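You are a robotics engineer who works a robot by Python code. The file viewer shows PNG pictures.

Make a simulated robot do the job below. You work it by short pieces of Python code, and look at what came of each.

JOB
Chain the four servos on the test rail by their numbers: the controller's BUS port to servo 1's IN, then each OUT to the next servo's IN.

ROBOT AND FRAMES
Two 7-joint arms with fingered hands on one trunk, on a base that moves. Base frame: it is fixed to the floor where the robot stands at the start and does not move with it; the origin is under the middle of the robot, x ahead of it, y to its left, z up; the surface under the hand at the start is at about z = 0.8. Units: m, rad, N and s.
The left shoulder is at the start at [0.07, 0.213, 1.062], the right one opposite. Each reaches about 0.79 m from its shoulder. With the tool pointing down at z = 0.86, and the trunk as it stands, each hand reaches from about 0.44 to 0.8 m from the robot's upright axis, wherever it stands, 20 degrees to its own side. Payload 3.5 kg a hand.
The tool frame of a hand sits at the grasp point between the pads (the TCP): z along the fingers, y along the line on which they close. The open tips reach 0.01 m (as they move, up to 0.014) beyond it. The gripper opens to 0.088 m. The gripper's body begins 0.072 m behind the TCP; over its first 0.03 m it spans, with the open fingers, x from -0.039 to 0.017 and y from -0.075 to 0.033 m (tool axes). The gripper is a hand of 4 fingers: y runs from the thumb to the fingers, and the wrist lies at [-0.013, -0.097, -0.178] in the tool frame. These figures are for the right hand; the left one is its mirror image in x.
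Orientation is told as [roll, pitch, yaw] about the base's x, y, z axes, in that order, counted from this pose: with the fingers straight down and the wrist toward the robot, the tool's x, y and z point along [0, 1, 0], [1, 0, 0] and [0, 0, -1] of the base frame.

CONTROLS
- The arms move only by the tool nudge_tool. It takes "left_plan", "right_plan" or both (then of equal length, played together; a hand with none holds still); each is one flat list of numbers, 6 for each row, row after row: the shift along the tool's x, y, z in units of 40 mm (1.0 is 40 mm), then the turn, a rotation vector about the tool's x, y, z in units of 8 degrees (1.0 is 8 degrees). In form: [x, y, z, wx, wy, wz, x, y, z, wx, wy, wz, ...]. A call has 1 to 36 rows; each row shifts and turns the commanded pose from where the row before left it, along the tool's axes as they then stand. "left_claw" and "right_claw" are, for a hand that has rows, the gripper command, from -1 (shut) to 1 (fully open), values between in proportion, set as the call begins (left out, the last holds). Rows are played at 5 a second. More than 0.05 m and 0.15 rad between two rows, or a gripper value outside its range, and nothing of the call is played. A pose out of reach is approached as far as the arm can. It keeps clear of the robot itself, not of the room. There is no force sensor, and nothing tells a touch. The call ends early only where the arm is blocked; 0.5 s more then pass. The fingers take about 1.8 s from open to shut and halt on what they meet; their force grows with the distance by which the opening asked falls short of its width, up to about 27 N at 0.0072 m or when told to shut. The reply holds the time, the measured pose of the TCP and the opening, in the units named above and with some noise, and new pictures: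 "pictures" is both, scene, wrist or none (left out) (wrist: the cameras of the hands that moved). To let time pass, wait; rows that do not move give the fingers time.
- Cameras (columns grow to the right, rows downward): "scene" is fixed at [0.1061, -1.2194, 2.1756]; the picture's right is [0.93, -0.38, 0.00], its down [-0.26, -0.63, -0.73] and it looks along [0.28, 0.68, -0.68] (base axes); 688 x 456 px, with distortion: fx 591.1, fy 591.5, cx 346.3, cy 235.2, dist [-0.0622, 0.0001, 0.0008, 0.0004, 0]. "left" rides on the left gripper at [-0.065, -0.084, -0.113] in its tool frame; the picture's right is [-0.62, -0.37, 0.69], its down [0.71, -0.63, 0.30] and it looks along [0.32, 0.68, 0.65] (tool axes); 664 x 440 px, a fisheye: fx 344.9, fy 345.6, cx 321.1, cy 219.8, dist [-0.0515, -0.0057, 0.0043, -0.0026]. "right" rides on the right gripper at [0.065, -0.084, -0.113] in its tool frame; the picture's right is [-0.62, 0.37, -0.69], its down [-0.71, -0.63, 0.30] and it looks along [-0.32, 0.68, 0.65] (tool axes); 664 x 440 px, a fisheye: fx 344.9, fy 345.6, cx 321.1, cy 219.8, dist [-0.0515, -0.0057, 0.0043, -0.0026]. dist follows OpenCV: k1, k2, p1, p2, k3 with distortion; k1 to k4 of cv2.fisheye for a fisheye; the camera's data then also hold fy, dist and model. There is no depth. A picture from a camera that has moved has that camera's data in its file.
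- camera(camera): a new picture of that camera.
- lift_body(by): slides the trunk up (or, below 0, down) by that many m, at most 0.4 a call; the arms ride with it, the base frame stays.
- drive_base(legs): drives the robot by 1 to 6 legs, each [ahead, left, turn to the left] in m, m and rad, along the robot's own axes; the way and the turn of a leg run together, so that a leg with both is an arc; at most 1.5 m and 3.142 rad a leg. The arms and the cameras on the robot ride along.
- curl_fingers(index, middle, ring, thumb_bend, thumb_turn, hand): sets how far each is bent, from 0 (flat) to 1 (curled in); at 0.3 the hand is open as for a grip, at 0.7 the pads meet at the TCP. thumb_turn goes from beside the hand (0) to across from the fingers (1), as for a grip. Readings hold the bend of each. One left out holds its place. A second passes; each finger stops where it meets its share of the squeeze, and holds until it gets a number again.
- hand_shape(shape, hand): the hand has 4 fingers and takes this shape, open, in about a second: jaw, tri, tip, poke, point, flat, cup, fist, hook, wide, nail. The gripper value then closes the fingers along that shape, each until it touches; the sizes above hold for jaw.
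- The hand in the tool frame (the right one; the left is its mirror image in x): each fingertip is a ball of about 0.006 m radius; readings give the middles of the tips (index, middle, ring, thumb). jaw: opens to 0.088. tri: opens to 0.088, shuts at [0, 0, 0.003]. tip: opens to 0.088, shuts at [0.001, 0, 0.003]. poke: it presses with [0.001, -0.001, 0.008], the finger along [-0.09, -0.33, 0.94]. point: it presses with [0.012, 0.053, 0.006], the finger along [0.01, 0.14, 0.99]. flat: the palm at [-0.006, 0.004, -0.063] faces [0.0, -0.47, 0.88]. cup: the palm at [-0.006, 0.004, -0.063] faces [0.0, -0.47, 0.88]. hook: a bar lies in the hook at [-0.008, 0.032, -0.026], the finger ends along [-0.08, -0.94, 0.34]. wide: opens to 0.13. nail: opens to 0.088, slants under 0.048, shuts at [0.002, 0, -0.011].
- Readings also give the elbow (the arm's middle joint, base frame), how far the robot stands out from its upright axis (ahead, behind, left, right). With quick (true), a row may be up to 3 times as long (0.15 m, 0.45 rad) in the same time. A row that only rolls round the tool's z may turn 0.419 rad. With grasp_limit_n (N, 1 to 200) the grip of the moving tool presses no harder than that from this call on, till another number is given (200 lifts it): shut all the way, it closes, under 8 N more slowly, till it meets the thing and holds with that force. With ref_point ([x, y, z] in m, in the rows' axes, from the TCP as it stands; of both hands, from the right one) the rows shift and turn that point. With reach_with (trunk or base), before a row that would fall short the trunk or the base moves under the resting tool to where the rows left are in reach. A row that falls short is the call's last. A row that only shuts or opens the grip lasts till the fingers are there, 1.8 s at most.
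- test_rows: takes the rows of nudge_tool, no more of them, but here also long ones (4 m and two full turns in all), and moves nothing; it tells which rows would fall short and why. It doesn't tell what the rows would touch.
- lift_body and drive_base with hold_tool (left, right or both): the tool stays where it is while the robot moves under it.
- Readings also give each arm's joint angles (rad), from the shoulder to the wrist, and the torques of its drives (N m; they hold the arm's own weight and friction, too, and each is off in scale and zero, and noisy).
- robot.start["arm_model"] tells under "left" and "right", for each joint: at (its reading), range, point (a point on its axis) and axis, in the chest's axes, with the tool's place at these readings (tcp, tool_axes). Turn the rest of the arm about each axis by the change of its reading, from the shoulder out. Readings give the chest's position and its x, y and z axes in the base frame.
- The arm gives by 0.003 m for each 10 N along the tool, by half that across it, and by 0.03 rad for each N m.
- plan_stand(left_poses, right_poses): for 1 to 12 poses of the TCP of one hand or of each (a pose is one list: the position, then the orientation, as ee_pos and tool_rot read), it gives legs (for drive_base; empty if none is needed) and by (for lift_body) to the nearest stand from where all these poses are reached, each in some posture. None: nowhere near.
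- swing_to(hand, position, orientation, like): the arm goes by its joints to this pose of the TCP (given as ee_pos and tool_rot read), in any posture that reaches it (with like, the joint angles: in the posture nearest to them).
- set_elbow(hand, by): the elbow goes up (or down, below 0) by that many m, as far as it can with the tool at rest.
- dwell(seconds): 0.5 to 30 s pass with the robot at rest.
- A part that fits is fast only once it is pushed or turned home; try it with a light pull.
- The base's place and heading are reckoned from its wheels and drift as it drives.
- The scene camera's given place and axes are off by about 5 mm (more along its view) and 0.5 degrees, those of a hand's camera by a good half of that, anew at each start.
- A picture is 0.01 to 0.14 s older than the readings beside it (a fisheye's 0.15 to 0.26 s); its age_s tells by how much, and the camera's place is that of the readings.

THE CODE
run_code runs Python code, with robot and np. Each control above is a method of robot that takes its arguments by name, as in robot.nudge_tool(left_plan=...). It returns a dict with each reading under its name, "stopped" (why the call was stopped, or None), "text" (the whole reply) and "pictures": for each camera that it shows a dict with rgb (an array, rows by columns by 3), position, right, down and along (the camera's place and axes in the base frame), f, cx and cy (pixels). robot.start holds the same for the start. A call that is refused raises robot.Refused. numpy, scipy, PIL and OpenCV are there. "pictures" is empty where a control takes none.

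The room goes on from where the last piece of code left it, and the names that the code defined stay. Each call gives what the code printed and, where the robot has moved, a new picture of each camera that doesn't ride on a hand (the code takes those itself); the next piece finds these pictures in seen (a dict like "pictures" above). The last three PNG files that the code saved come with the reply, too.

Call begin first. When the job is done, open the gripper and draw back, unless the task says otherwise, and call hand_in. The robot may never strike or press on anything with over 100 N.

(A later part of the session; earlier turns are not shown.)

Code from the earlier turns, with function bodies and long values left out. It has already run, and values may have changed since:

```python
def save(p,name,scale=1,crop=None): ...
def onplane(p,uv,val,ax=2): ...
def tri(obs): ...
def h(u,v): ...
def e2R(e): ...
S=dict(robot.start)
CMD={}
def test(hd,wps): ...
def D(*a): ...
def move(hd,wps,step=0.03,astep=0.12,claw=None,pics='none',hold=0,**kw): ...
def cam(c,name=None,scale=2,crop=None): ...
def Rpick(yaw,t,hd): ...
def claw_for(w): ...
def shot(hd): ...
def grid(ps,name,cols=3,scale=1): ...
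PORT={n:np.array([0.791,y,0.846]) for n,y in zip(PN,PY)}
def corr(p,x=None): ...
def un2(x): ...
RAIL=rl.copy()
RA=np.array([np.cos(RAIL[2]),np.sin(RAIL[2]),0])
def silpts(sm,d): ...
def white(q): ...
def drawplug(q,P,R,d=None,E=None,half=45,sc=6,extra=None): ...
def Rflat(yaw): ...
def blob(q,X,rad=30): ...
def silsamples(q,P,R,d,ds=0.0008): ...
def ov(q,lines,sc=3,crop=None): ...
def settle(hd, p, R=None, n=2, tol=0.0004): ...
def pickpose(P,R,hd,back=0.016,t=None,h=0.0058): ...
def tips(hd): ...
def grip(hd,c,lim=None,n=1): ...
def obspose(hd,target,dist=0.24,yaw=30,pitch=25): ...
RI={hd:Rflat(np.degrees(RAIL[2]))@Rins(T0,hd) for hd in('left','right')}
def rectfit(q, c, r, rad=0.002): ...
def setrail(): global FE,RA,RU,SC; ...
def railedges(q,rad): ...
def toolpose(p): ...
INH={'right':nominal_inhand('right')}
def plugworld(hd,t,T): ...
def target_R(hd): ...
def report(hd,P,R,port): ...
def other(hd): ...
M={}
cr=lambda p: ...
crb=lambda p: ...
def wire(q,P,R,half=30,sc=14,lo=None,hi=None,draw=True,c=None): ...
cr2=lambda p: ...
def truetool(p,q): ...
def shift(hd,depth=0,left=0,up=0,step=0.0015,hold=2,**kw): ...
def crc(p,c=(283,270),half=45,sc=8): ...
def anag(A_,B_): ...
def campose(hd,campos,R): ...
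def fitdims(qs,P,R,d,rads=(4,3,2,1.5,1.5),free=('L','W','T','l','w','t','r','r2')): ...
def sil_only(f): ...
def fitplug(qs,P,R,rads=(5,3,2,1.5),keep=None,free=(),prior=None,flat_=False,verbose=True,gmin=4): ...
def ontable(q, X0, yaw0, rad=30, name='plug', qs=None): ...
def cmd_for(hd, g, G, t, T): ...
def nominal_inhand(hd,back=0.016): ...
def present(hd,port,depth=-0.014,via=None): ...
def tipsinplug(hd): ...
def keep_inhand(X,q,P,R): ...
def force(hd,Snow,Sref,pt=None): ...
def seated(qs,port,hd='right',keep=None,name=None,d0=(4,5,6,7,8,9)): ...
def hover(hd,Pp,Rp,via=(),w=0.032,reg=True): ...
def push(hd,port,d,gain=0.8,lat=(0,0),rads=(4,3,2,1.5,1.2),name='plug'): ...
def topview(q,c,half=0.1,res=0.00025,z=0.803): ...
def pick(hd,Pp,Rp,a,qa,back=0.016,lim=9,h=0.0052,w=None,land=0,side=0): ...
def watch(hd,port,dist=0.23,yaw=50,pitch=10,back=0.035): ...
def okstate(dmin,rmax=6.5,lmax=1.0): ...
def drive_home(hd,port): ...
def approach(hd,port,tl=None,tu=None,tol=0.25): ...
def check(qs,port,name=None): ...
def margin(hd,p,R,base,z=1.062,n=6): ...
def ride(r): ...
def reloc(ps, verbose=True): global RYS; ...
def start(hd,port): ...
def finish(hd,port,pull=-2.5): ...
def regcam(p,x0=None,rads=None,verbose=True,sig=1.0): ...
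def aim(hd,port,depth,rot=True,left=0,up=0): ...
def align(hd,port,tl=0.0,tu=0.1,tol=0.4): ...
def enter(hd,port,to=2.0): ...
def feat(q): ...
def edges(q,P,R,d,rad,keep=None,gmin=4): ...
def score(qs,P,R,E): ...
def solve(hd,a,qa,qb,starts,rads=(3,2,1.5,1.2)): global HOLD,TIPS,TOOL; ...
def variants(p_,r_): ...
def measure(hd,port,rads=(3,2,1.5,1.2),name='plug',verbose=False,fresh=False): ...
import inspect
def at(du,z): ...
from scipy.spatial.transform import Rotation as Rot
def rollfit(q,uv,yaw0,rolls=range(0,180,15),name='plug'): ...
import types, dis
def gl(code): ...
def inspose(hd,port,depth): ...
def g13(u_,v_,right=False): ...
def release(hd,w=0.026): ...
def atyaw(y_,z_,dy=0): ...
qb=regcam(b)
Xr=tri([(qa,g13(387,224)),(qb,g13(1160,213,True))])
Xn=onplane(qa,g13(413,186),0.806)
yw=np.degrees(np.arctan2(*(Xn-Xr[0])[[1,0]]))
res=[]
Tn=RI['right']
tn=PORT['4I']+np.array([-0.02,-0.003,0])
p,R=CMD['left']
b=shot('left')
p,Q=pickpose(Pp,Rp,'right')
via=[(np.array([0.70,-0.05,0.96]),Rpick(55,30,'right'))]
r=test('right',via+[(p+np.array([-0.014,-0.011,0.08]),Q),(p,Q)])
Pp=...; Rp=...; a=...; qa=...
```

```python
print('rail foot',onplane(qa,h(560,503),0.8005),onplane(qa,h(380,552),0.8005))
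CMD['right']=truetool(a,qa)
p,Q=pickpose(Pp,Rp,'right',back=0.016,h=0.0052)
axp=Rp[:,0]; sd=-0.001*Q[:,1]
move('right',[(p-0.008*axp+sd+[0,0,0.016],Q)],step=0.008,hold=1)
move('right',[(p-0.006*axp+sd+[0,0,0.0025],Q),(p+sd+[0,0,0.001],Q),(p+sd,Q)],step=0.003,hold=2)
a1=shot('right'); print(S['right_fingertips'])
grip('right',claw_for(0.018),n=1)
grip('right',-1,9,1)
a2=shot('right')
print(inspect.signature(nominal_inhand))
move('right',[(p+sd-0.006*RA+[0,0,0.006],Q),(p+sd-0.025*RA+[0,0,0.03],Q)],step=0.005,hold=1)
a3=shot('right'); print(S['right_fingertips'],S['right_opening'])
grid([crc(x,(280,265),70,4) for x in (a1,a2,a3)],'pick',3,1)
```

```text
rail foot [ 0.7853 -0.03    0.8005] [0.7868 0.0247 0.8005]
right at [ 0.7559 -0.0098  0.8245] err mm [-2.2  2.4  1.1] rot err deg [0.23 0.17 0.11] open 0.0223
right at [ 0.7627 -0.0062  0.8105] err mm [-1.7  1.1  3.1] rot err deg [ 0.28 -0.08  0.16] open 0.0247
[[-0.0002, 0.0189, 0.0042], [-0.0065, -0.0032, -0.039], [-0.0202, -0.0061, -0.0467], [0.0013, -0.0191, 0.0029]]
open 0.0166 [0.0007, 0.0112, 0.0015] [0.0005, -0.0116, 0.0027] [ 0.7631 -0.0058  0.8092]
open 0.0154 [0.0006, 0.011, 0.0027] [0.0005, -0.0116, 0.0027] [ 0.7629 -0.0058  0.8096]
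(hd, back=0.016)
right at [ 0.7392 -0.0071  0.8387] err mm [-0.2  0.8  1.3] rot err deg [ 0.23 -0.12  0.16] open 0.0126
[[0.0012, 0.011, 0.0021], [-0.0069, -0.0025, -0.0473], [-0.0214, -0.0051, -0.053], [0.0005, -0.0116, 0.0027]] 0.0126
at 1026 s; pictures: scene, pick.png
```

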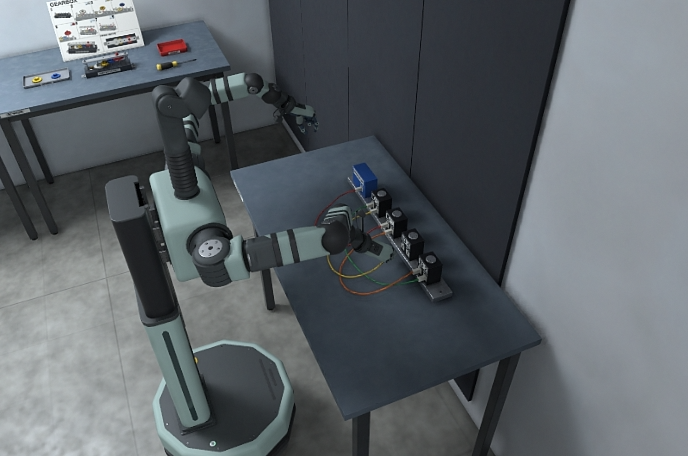

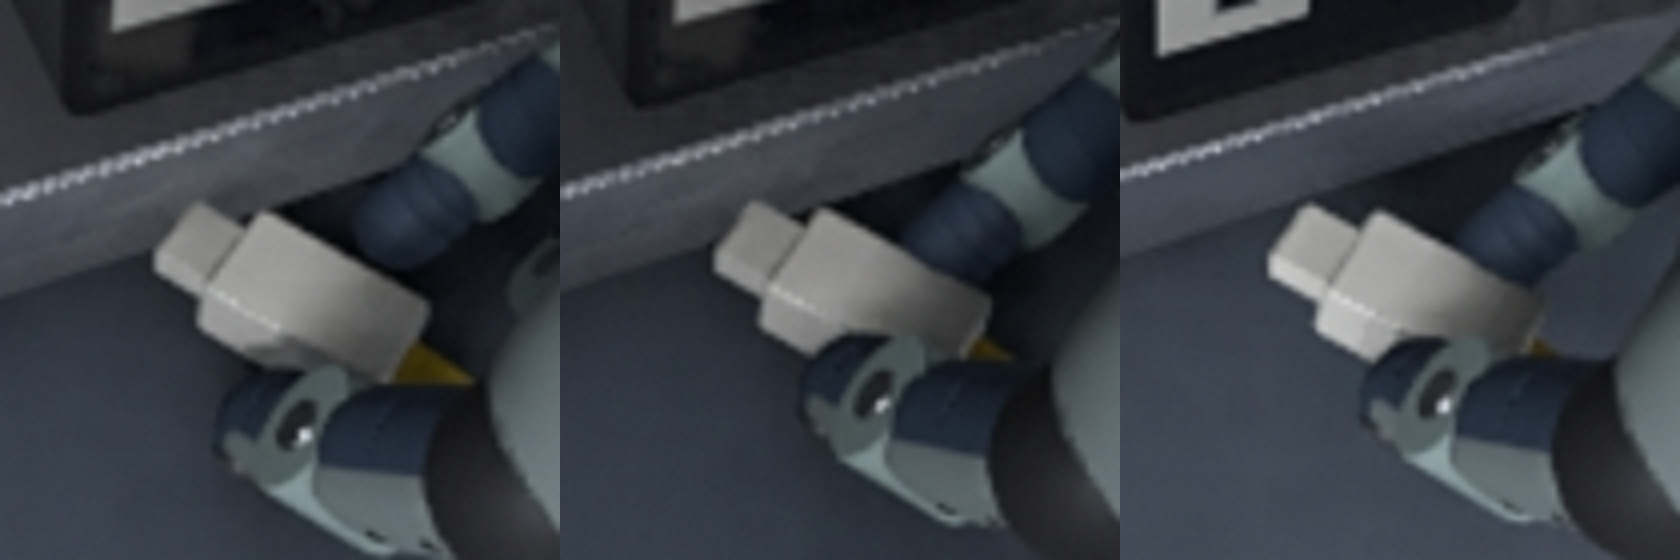

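```python
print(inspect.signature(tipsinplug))
nomi=nominal_inhand('right',0.016)
if nomi is not None: INH['right']=nomi
def gripcheck(hd,a,name='plug'):
    q=corr(a); t_,T_=truetool(a,q)
    p_,R_=INH[hd]; out=[]
    for dd in [(0,0,0),(0,0.0015,0),(0,-0.0015,0),(0,0,0.0015),(0,0,-0.0015)]:
        o=fitplug([q],t_+T_@p_+T_@R_@np.array(dd),T_@R_,rads=(5,3,2,1.5),verbose=False)
        out.append((len(o[3][0][0])*fitplug.inl,o[0],o[1]))
    out.sort(key=lambda x:-x[0]); _,P_,Rr=out[0]
    tips=np.array(a['S'][hd+'_fingertips'])[[0,3]]
    print('tips in plug',np.round([(Rr.T@(t_+T_@x-P_))*1e3 for x in tips],1),'rot vs nominal',np.round(np.degrees(Rot.from_matrix((T_@R_).T@Rr).as_rotvec()),1))
    return drawplug(q,P_,Rr,half=50,sc=6)
grid([gripcheck('right',a2),gripcheck('right',a3)],'plug',2,1)
```

```text
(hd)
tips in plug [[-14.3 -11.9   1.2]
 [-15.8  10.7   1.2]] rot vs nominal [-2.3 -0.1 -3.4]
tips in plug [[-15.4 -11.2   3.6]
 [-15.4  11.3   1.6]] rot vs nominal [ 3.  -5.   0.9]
at 1026 s; pictures: plug.png
```

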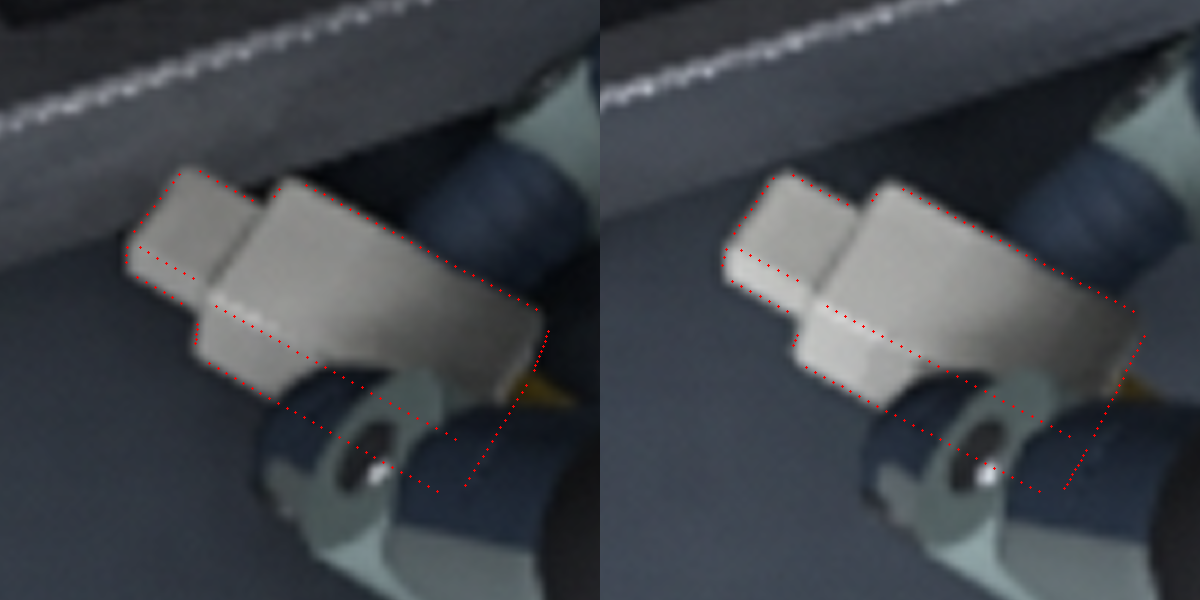

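```python
ti,Ti=inspose('right','4I',-0.016); print(ti)
c,C=CMD['right']
wr=[(np.array([0.742,-0.008,0.852]),C),(np.array([0.742,-0.006,0.853]),Ti),(ti,Ti)]
r=test('right',wr+[(ti+0.03*RA,Ti)])
if 'every row is in reach' in r:
    move('right',wr,step=0.005,astep=0.07,hold=1)
    move('left',[(np.array([0.68,0.32,0.98]),e2R(D(0,-10,-30)))])
    watch('left','4I',dist=0.24)
    measure('right','4I',rads=(6,4,3,2,1.5,1.2),fresh=True)
    print(tipsinplug('right'))
    grid([M['qb'],M['qa']],'a',2,1.3)
```

```text
[ 0.7524 -0.0019  0.8456]
every row is in reach
right fingertips at the last pose, as now bent (base frame): [[0.784, 0.002, 0.836], [0.749, -0.036, 0.849], [0.734, -0.033, 0.852], [0.783, 0.001, 0.859]]
right at [ 0.7517 -0.0002  0.8458] err mm [-0.7  1.7  0.2] rot err deg [0.02 0.1  0.02] open 0.0125
left at [0.6784 0.3205 0.9798] err mm [-1.6  0.5 -0.2] rot err deg [ 0.12  0.1  -0.07] open 0.0194
left at [0.744  0.1227 0.8746] err mm [1.2 1.  1. ] rot err deg [0.15 0.05 0.05] open 0.0076
scores [140, 140, 140, 140, 140, 140, 140, 140, 141, 140] shift in hand mm [0.  1.3 0.5] deg [ 2.2 -2.3 -1.1]
nose vs slot: depth -16.09 left 0.92 up 1.70 mm | roll 2.3 pitch -2.1 yaw -0.9 deg
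[[-15.7999 -10.7019   4.2284]
 [-15.1297  11.8398   2.488 ]]
at 1038 s; pictures: scene, plug.png, a.png
```

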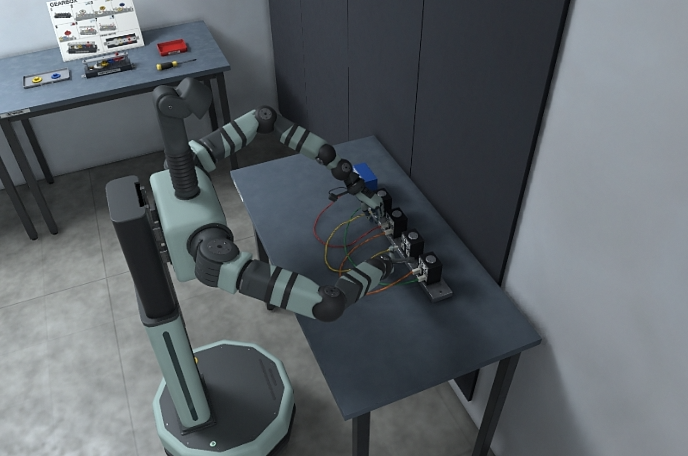

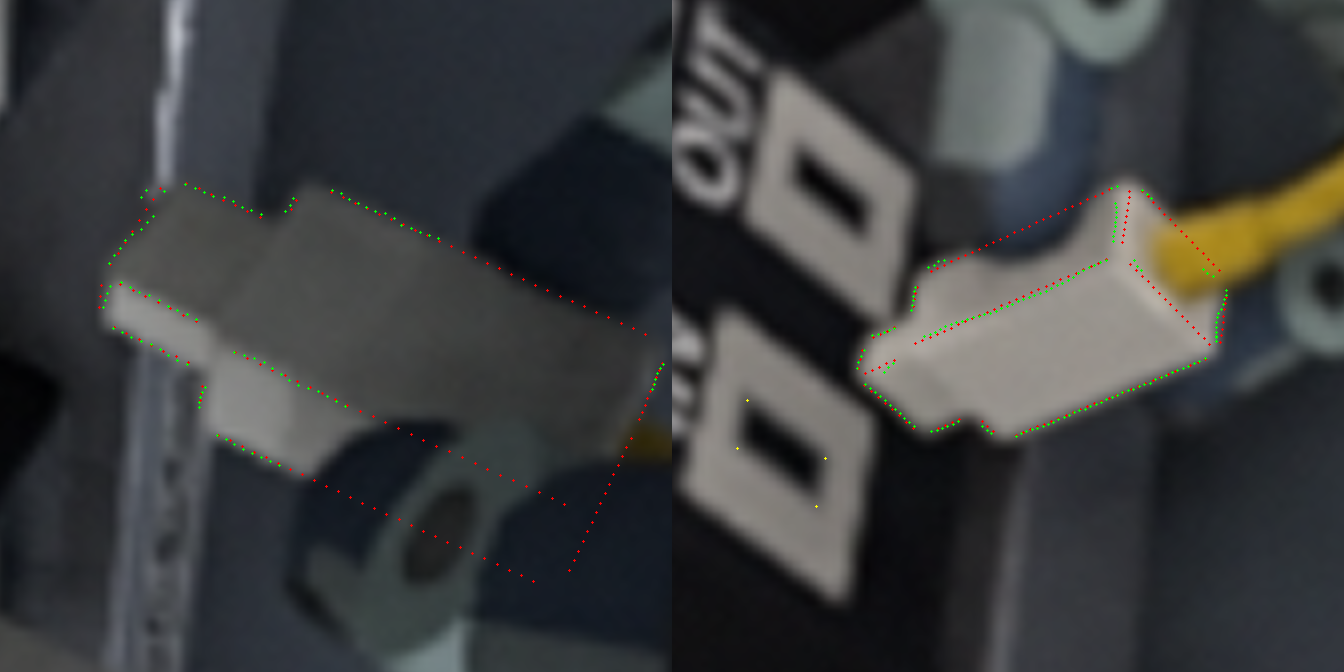

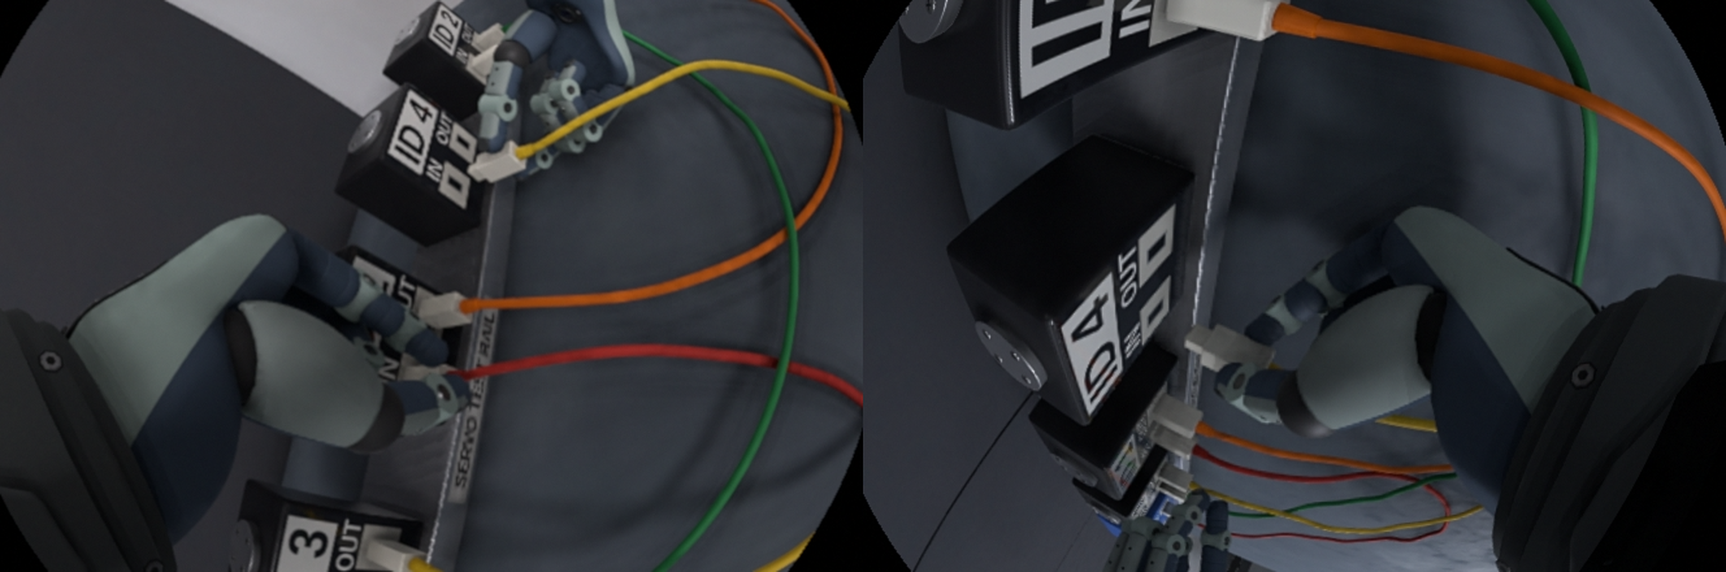

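```python
p,R=CMD['left']
move('left',[(p+np.array([-0.02,0.03,0.07]),R),(np.array([0.66,0.45,1.02]),e2R(D(0,-10,-10)))])
Qd=Rpick(38,35,'right'); c,C=CMD['right']
move('right',[(np.array([0.738,-0.008,0.853]),C),(np.array([0.735,-0.015,0.85]),Qd)],step=0.005,astep=0.07)
move('right',[(np.array([0.733,-0.018,0.818]),Qd)],step=0.005)
move('right',[(np.array([0.733,-0.018,0.8095]),Qd)],step=0.002,hold=2)
a1=shot('right')
grip('right',claw_for(0.032),n=1)
axp=Rflat(38)[:,0]
move('right',[(np.array([0.733,-0.018,0.818]),Qd),(np.array([0.733,-0.018,0.831])-0.018*axp,Qd)],step=0.005,hold=4)
a=shot('right'); qa=regcam(a); save(a,'a',2)
Pp,Rp=ontable(qa,(np.array([0.733,-0.018,0])+0.017*axp)[:2],38)
```

```text
left at [0.6595 0.4509 1.0193] err mm [-0.5  0.9 -0.7] rot err deg [-0.15  0.12  0.12] open 0.0076
right at [ 0.7342 -0.0136  0.8515] err mm [-0.8  1.4  1.5] rot err deg [ 0.12 -0.43  0.09] open 0.0125
right at [ 0.7327 -0.0174  0.8196] err mm [-0.3  0.6  1.6] rot err deg [ 0.2  -0.44  0.03] open 0.0125
right at [ 0.732  -0.0156  0.8114] err mm [-1.   2.4  1.9] rot err deg [ 0.2  -0.44  0.03] open 0.0125
open 0.0318 [0.0001, 0.0221, 0.0028] [-0.0005, -0.0227, 0.0021] [ 0.732  -0.0156  0.8116]
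right at [ 0.7186 -0.0285  0.8309] err mm [-0.2  0.6 -0.1] rot err deg [ 0.2  -0.44  0.03] open 0.0326
right reg 344 med 0.1 dx mm [-0.2 -1.6  0.4]
plug [ 0.7495 -0.0084  0.8052] yaw 31.6 score 113 med 0.29
at 1056 s; pictures: scene, a.png, plug.png
```

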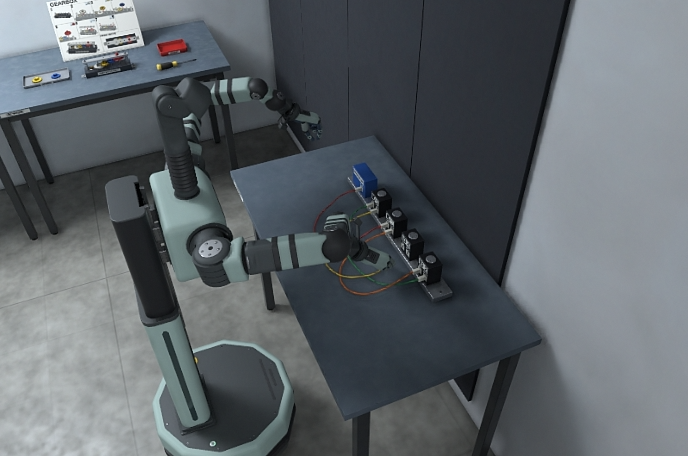

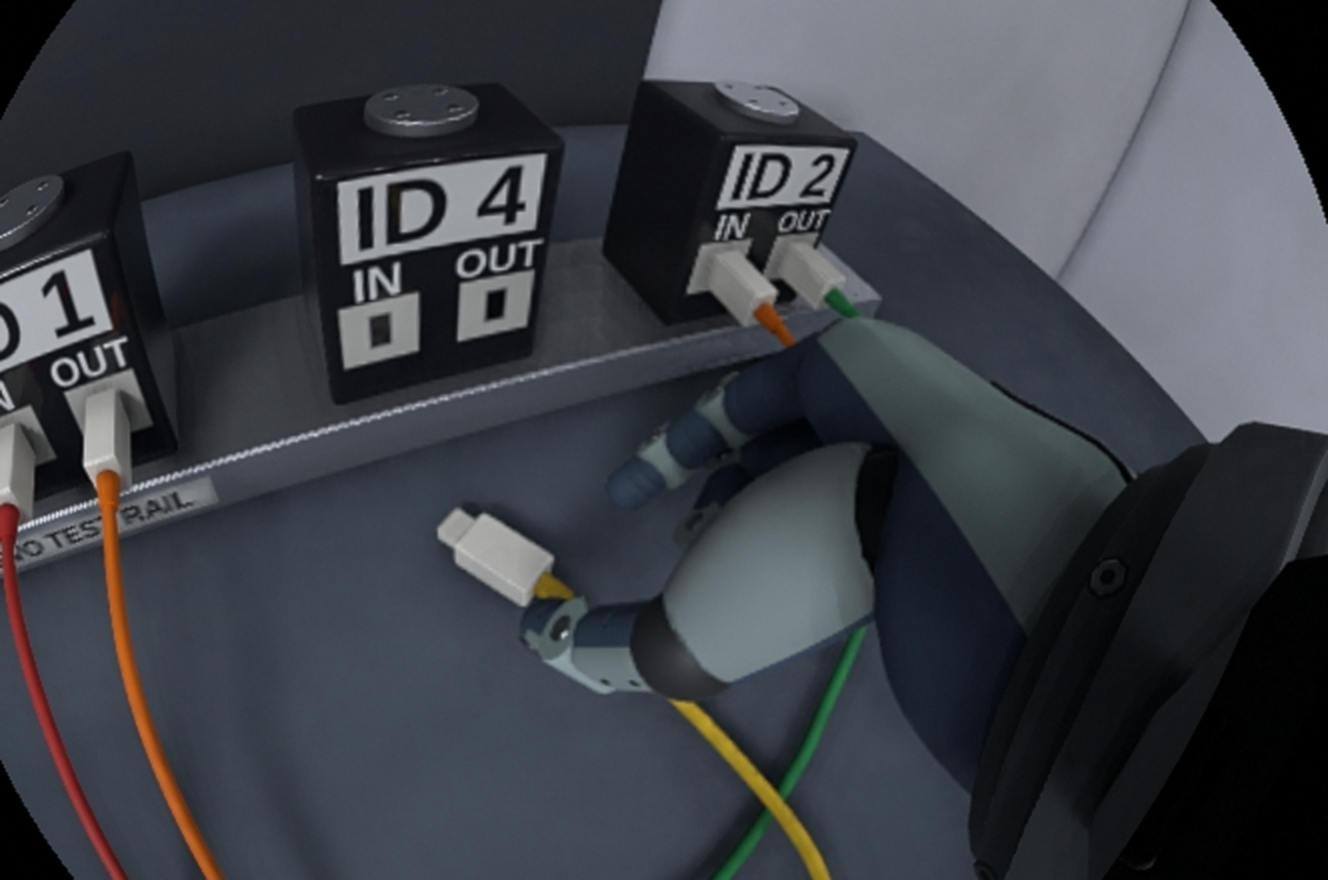

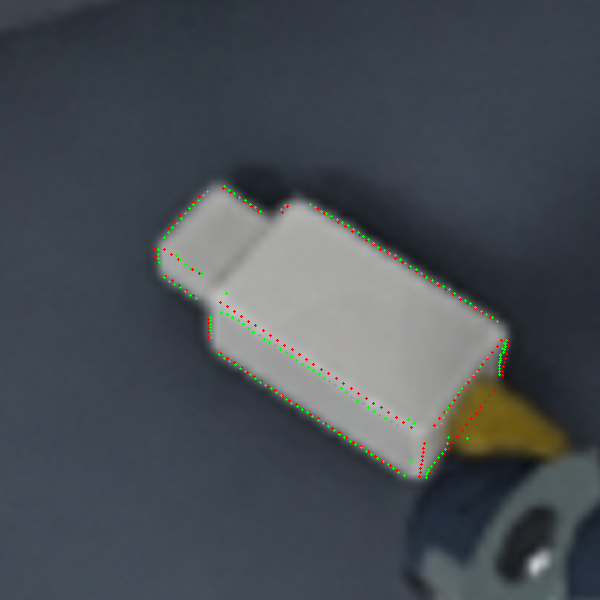

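```python
CMD['right']=truetool(a,qa)
p,Q=pickpose(Pp,Rp,'right'); r=test('right',[(p+[0,0,0.02],Q),(p,Q)])
pick('right',Pp,Rp,a,qa,back=0.016,h=0.0048)
a3=shot('right'); print(S['right_fingertips'])
save(gripcheck('right',a3),'plug')
```

```text
every row is in reach
right fingertips at the last pose, as now bent (base frame): [[0.746, -0.035, 0.805], [0.707, -0.03, 0.836], [0.693, -0.034, 0.834], [0.722, 0.003, 0.806]]
true-cmd [0. 0. 0.]
right at [ 0.7334 -0.0166  0.8251] err mm [-1.1  1.   0.1] rot err deg [-0.4   0.21  0.26] open 0.0326
right at [ 0.7335 -0.0179  0.8092] err mm [-1.  -0.3  2.2] rot err deg [-0.24  0.18  0.32] open 0.0331
open 0.0183 [0.0007, 0.0162, 0.0033] [0.0012, -0.0176, 0.0037] [ 0.7331 -0.0167  0.8101]
open 0.0117 [0.0015, 0.0103, 0.0034] [0.0022, -0.0118, 0.0018] [ 0.7334 -0.017   0.8089]
right at [ 0.7328 -0.0175  0.8367] err mm [-1.7  0.1 -0.3] rot err deg [-0.12  0.19  0.26] open 0.0101
[[0.001, 0.0114, 0.0039], [-0.007, -0.0033, -0.0454], [-0.0212, -0.0052, -0.0531], [0.0002, -0.0118, 0.0022]]
tips in plug [[-14.8 -12.4   0.8]
 [-15.5  10.9   1.1]] rot vs nominal [ 1.8 -4.3  2.2]
at 1064 s; pictures: scene, pick.png, plug.png
```

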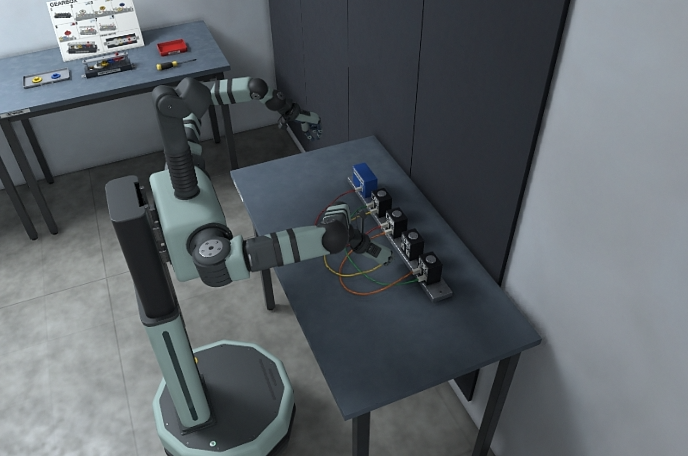

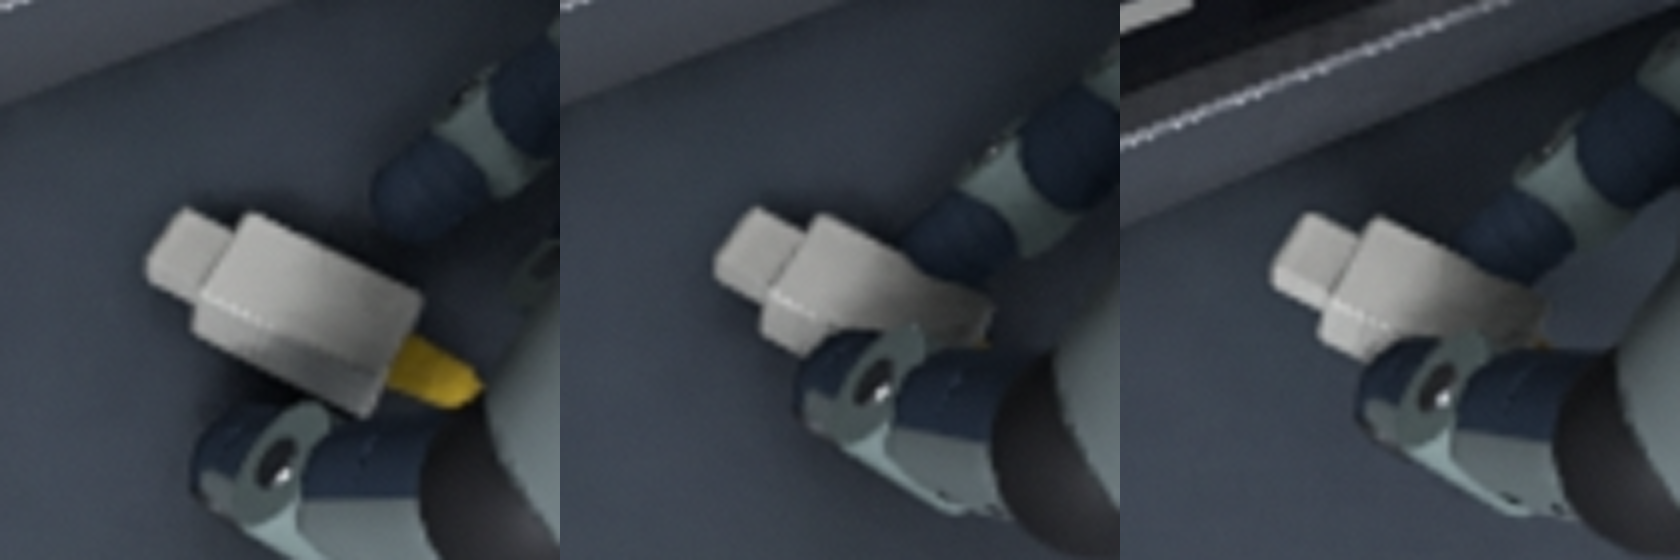

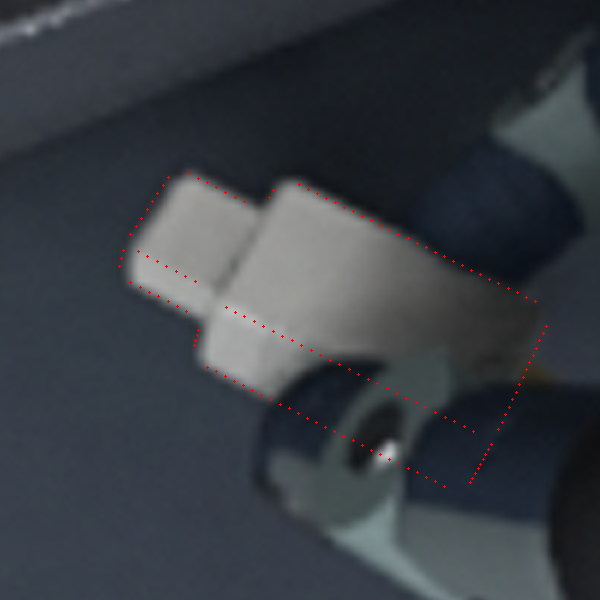

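```python
ti,Ti=inspose('right','4I',-0.014); print(ti)
c,C=CMD['right']
wr=[(np.array([0.740,-0.010,0.852]),C),(np.array([0.742,-0.006,0.853]),Ti),(ti,Ti)]
move('right',wr,step=0.005,astep=0.08,hold=1)
move('left',[(np.array([0.68,0.32,0.98]),e2R(D(0,-10,-30)))])
watch('left','4I',dist=0.24)
measure('right','4I',rads=(6,4,3,2,1.5,1.2),fresh=True)
print(tipsinplug('right'))
```

```text
[ 0.7544 -0.0018  0.8456]
right at [ 0.7534 -0.0004  0.8449] err mm [-1.   1.4 -0.7] rot err deg [-0.1  -0.01  0.32] open 0.0108
left at [0.6783 0.3206 0.9803] err mm [-1.7  0.6  0.3] rot err deg [-0.1  -0.17 -0.02] open 0.0076
left at [0.7426 0.1215 0.8746] err mm [-0.2 -0.2  1. ] rot err deg [0.16 0.21 0.2 ] open 0.0076
scores [125, 125, 125, 125, 125, 125, 125, 125, 125, 125] shift in hand mm [-0.5  1.3  0.6] deg [ 3.1 -2.8 -0.3]
nose vs slot: depth -14.66 left 0.41 up -0.10 mm | roll 3.0 pitch -2.8 yaw 0.1 deg
[[-14.5987 -11.1305   2.6268]
 [-14.5678  11.7335   2.7074]]
at 1075 s; pictures: scene, plug.png
```

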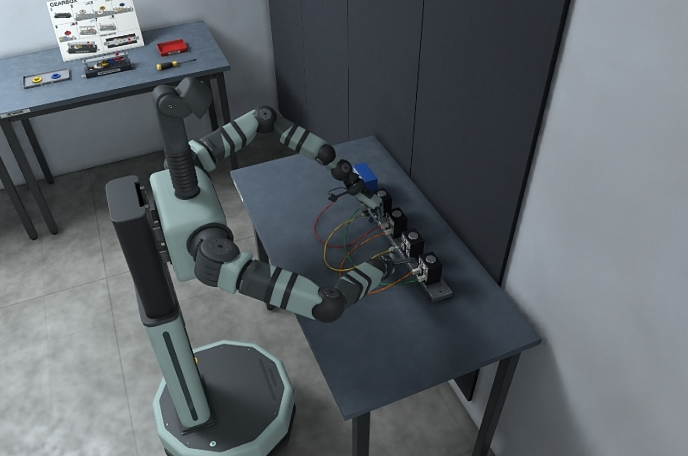

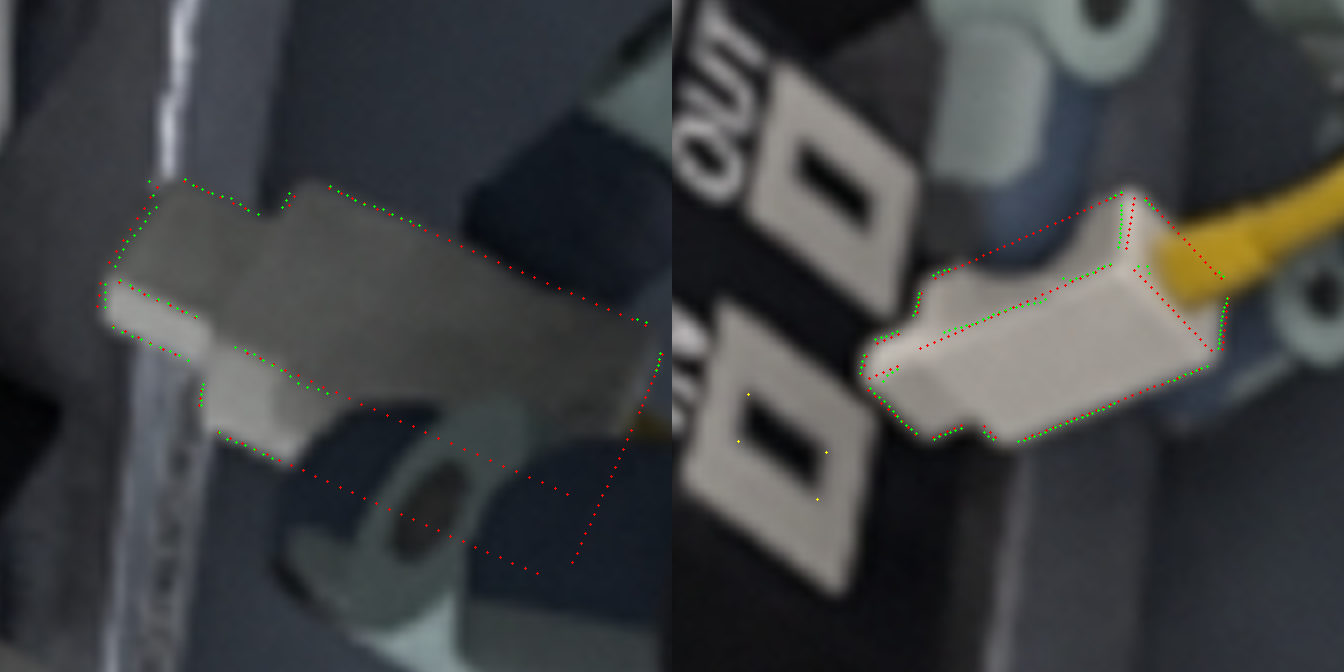

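```python
align('right','4I',tu=0.15,tol=0.42)
print(tipsinplug('right'))
enter('right','4I')
if okstate(-0.4,lmax=0.7):
    push('right','4I',2.0,gain=0.3,name='p1')
    if okstate(0.7):
        push('right','4I',2.0,gain=0.3,name='p2')
```

```text
right at [ 0.7614 -0.0012  0.8461] err mm [-1.7  0.8 -1.6] rot err deg [ 0.07 -0.06 -0.1 ] open 0.0108
scores [128, 128, 128, 128, 128, 128] shift in hand mm [ 0.2 -0.  -0. ] deg [-0.6  0.1 -0. ]
nose vs slot: depth -5.97 left 1.16 up 0.38 mm | roll -0.5 pitch 1.0 yaw -0.5 deg
right at [ 0.7648 -0.0009  0.8477] err mm [-0.3  2.1  0.2] rot err deg [ 0.03 -0.02 -0.22] open 0.0108
scores [123, 123, 123, 124, 125, 124] shift in hand mm [ 0.  -0.1  0.1] deg [-0.1 -0.1 -0.4]
nose vs slot: depth -3.39 left 0.16 up 0.39 mm | roll -0.7 pitch 1.0 yaw -0.8 deg
[[-14.7733 -11.1967   2.4736]
 [-14.737   11.6647   2.8295]]
right at [ 0.7692 -0.0027  0.8469] err mm [-1.3  0.3 -0.5] rot err deg [0.02 0.04 0.01] open 0.0108
scores [105, 105, 105, 105, 105, 105] shift in hand mm [-0.7  0.1 -0.1] deg [-0.4  0.1 -0.1]
nose vs slot: depth 0.37 left 0.13 up 0.30 mm | roll -1.0 pitch 1.1 yaw -1.0 deg
force [ 2.7  1.  -0.4]
right at [ 0.7712 -0.0036  0.8462] err mm [-1.3 -0.6 -1.1] rot err deg [0.02 0.04 0.01] open 0.0109
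scores [101, 101, 101, 101, 101, 101] shift in hand mm [-0.4  0.2  0.1] deg [0.6 0.6 1.9]
nose vs slot: depth 1.24 left 0.14 up 0.25 mm | roll -0.3 pitch 1.6 yaw 1.0 deg
force [ 3.7  1.  -1.1] tips [[-13.5, -11.4, 3.5], [-13.9, 11.6, 2.7]]
right at [ 0.7712 -0.0022  0.8467] err mm [-3.3  0.7 -0.4] rot err deg [0.04 0.06 0.01] open 0.0105
scores [99, 99, 99, 99, 99, 99] shift in hand mm [-0.6  0.1 -0.1] deg [ 0.2 -0.2  0.6]
nose vs slot: depth 1.47 left 0.27 up 0.10 mm | roll -0.1 pitch 1.5 yaw 1.7 deg
force [ 5.9  1.5 -1.3] tips [[-12.9, -11.2, 3.5], [-13.2, 11.7, 2.7]]
at 1085 s; pictures: scene, plug.png, p1.png, p2.png
```

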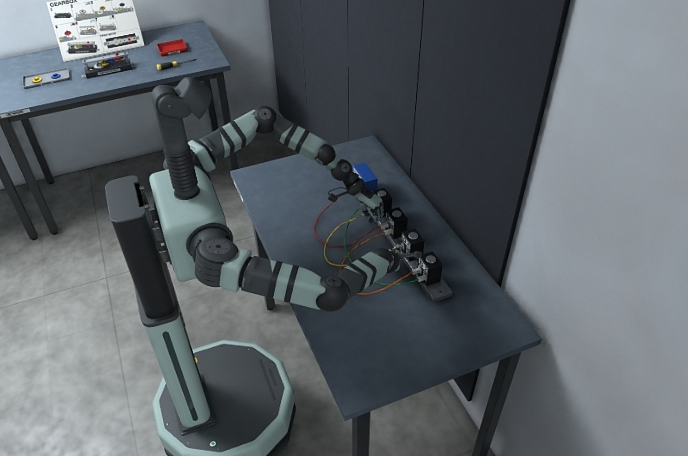

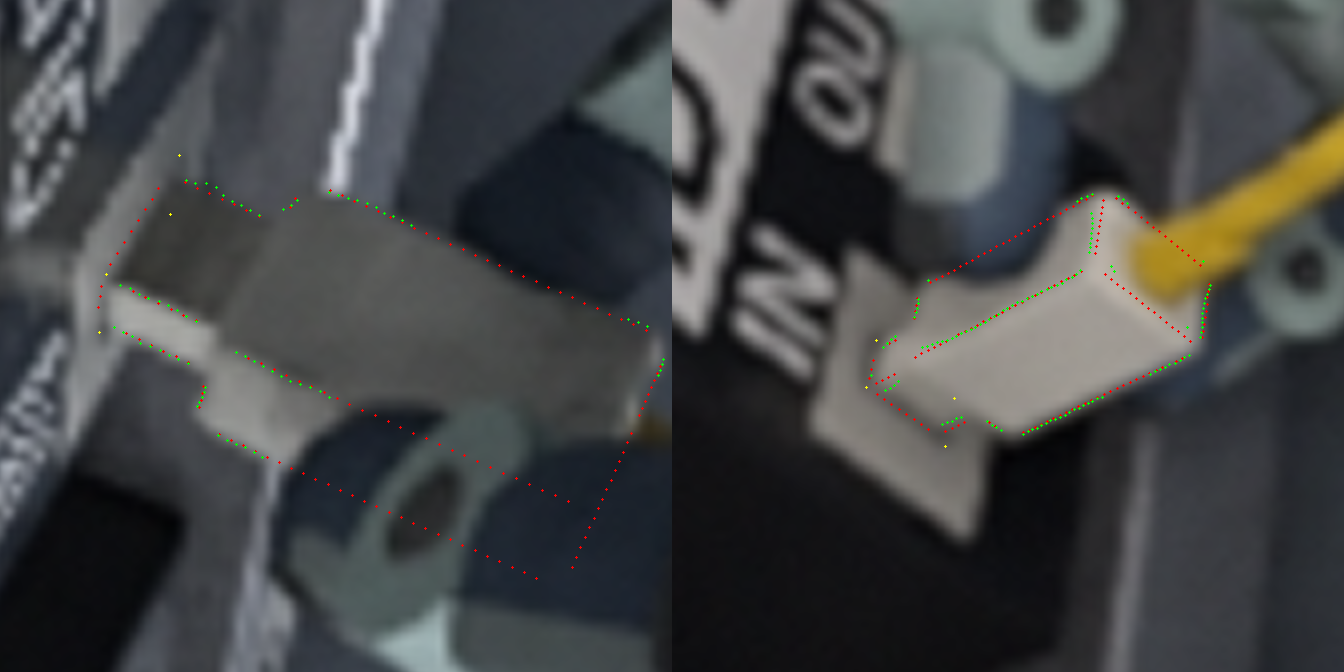

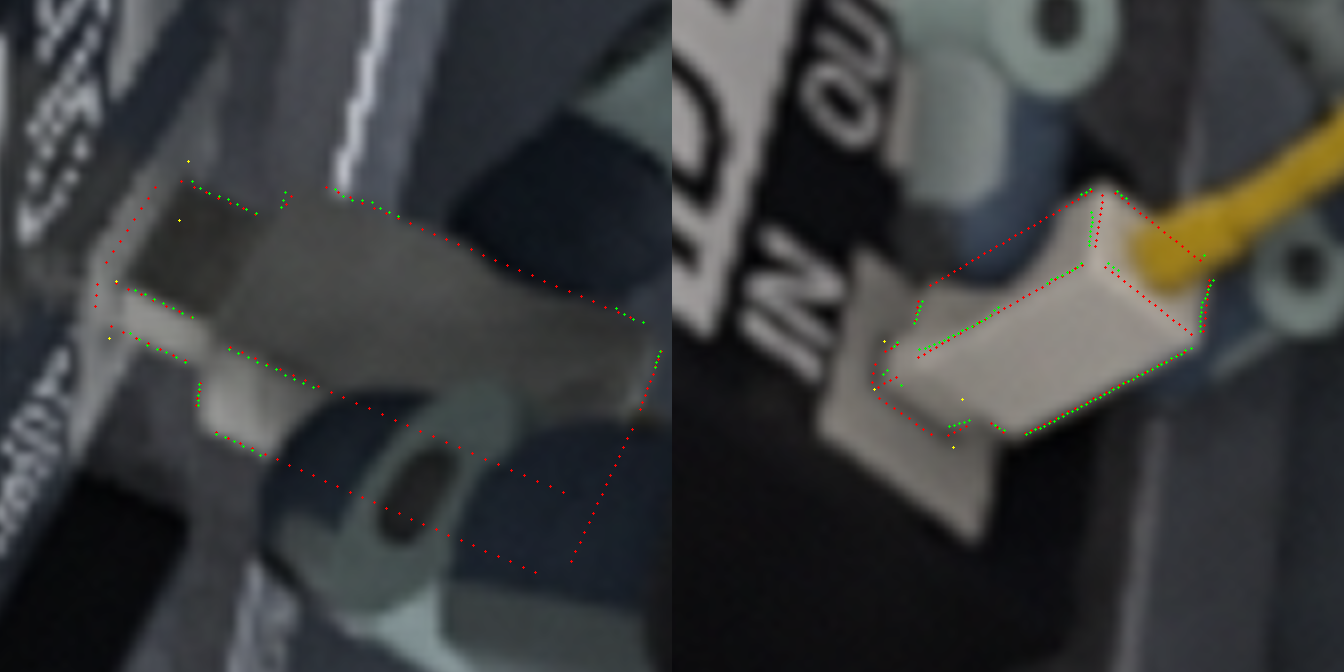

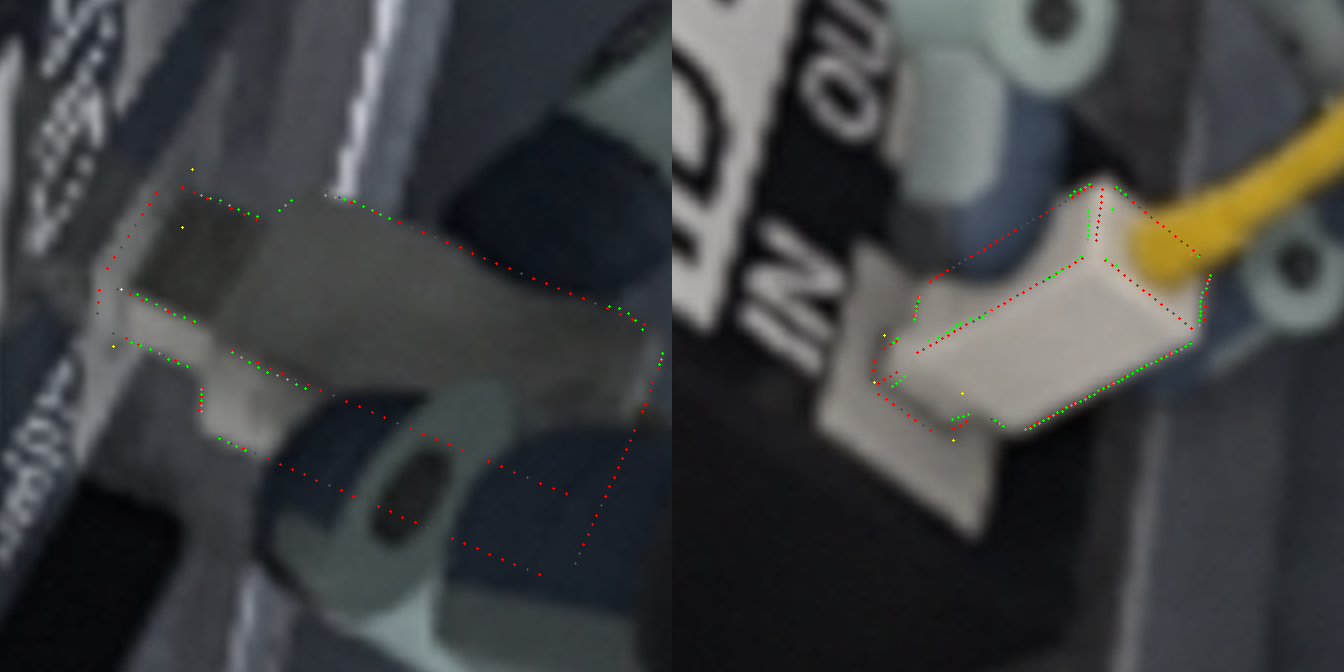

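```python
push('right','4I',2.0,gain=0.0,lat=(0.6,-0.2),name='p1')
if okstate(1.0) and M['F'][0]<9:
    push('right','4I',1.5,gain=0.3,name='p2')
```

```text
right at [ 0.7706 -0.0031  0.8459] err mm [-5.9 -0.9 -1. ] rot err deg [0.06 0.07 0.12] open 0.0107
scores [81, 81, 81, 81, 82, 82] shift in hand mm [-0.7 -0.3  0.2] deg [-0.1  0.2 -1.2]
nose vs slot: depth 1.52 left 0.21 up -0.06 mm | roll -0.3 pitch 1.8 yaw 0.5 deg
force [ 8.7  2.2 -2. ] tips [[-12.4, -10.5, 2.3], [-12.5, 11.5, 2.6]]
right at [ 0.7741 -0.0022  0.846 ] err mm [-3.9 -0.1 -0.7] rot err deg [-0.03  0.15  0.01] open 0.0107
scores [77, 77, 75, 75, 77, 77] shift in hand mm [-0.3  0.1  1.1] deg [-0.2 -3.3 -0.1]
nose vs slot: depth 2.72 left 0.25 up -0.04 mm | roll -0.5 pitch -1.5 yaw 0.5 deg
force [ 9.   1.9 -1.7] tips [[-13.7, -9.8, 2.8], [-12.2, 9.9, 3.2]]
at 1087 s; pictures: scene, p1.png, p2.png
```

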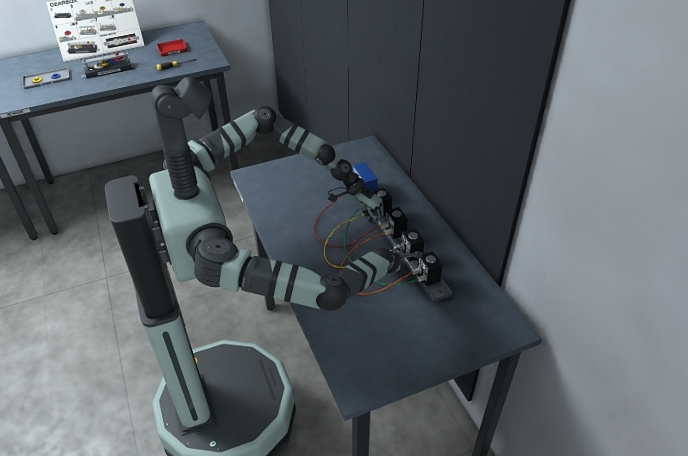

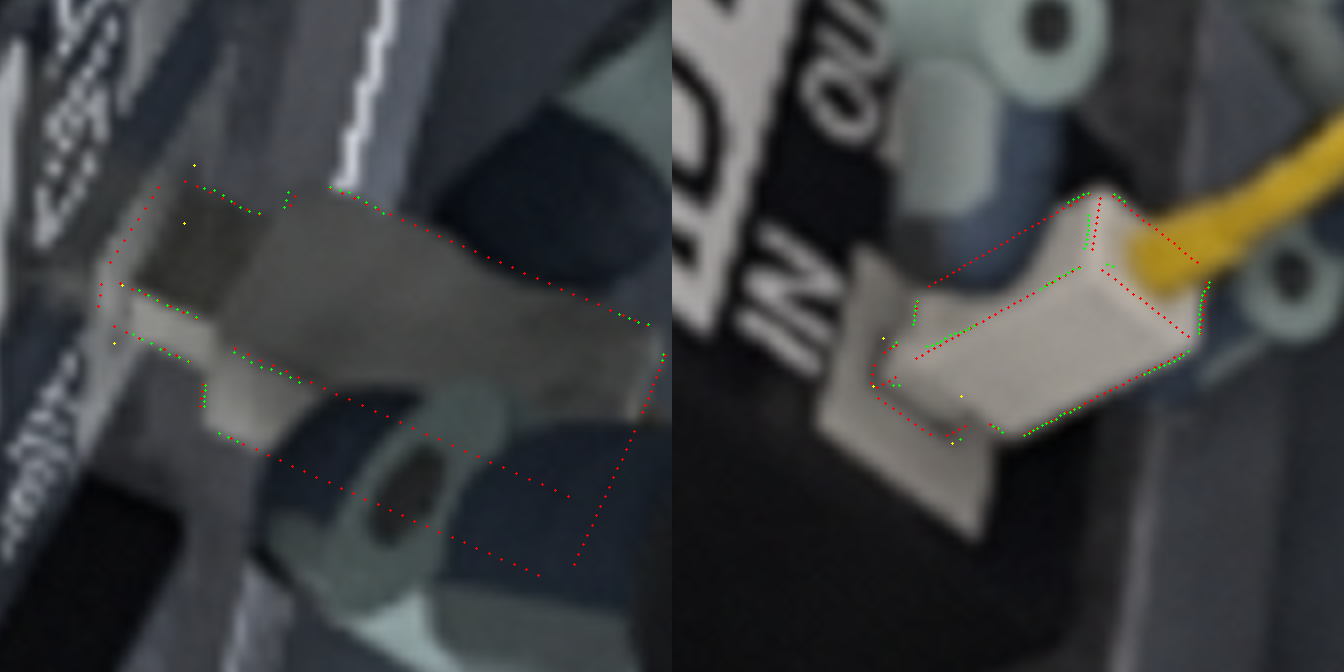

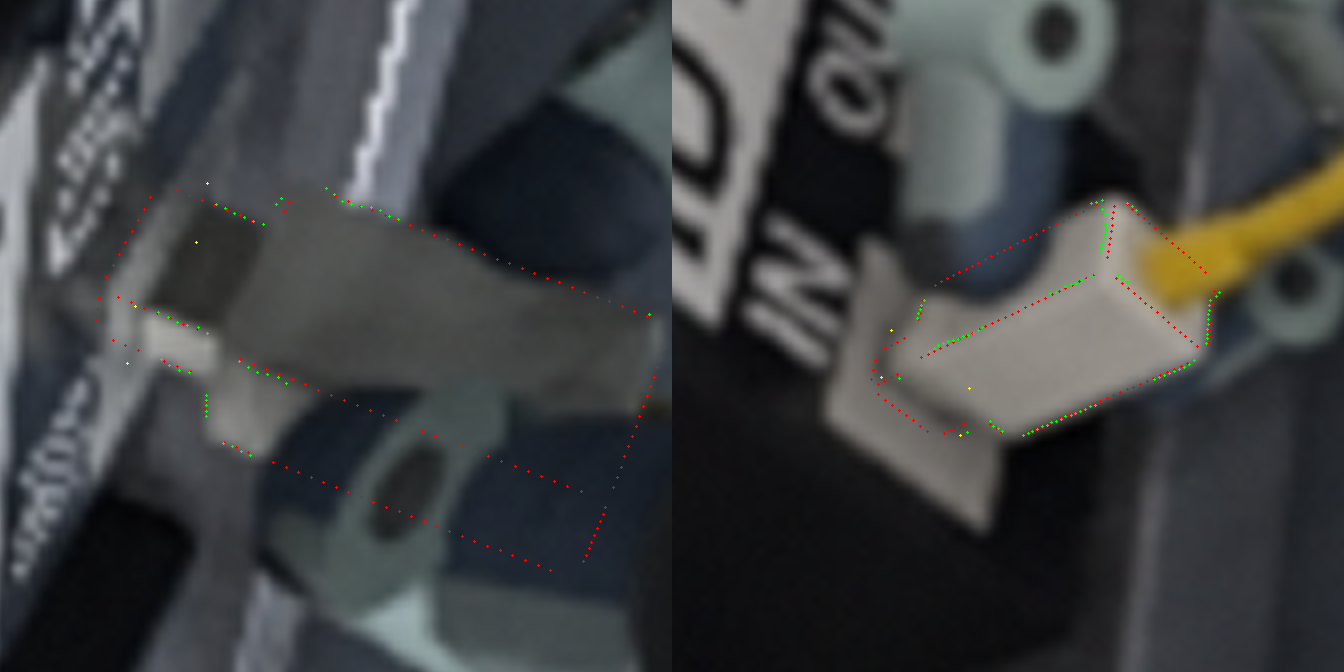

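```python
push('right','4I',2.5,gain=0.0,lat=(0.2,0.2),name='p1')
if okstate(2.2) and M['F'][0]<14 and M['e'][0]<0.0072:
    push('right','4I',2.5,gain=0.2,name='p2')
```

```text
right at [ 0.7748 -0.0002  0.8453] err mm [-5.7  1.6 -1.6] rot err deg [0.04 0.13 0.24] open 0.0106
scores [63, 64, 64, 63, 65, 65] shift in hand mm [-0.5 -0.6 -0.1] deg [ 1.1 -0.2 -1.8]
nose vs slot: depth 3.53 left 0.29 up 0.11 mm | roll 0.6 pitch -1.6 yaw -1.3 deg
force [10.8  2.3 -1.3] tips [[-13.2, -9.6, 2.7], [-10.9, 10.7, 2.4]]
right at [ 0.7784 -0.0026  0.8466] err mm [-4.6 -0.7 -0.4] rot err deg [0.06 0.01 0.07] open 0.0093
scores [43, 43, 43, 43, 43, 43] shift in hand mm [-1.8 -0.5 -0.4] deg [2.9 4.5 2.3]
nose vs slot: depth 5.86 left -0.34 up -0.33 mm | roll 3.4 pitch 2.9 yaw 0.8 deg
force [ 6.5  1.2 -1.1] tips [[-9.4, -8.2, 2.5], [-8.6, 9.3, 2.6]]
at 1090 s; pictures: scene, p1.png, p2.png
```

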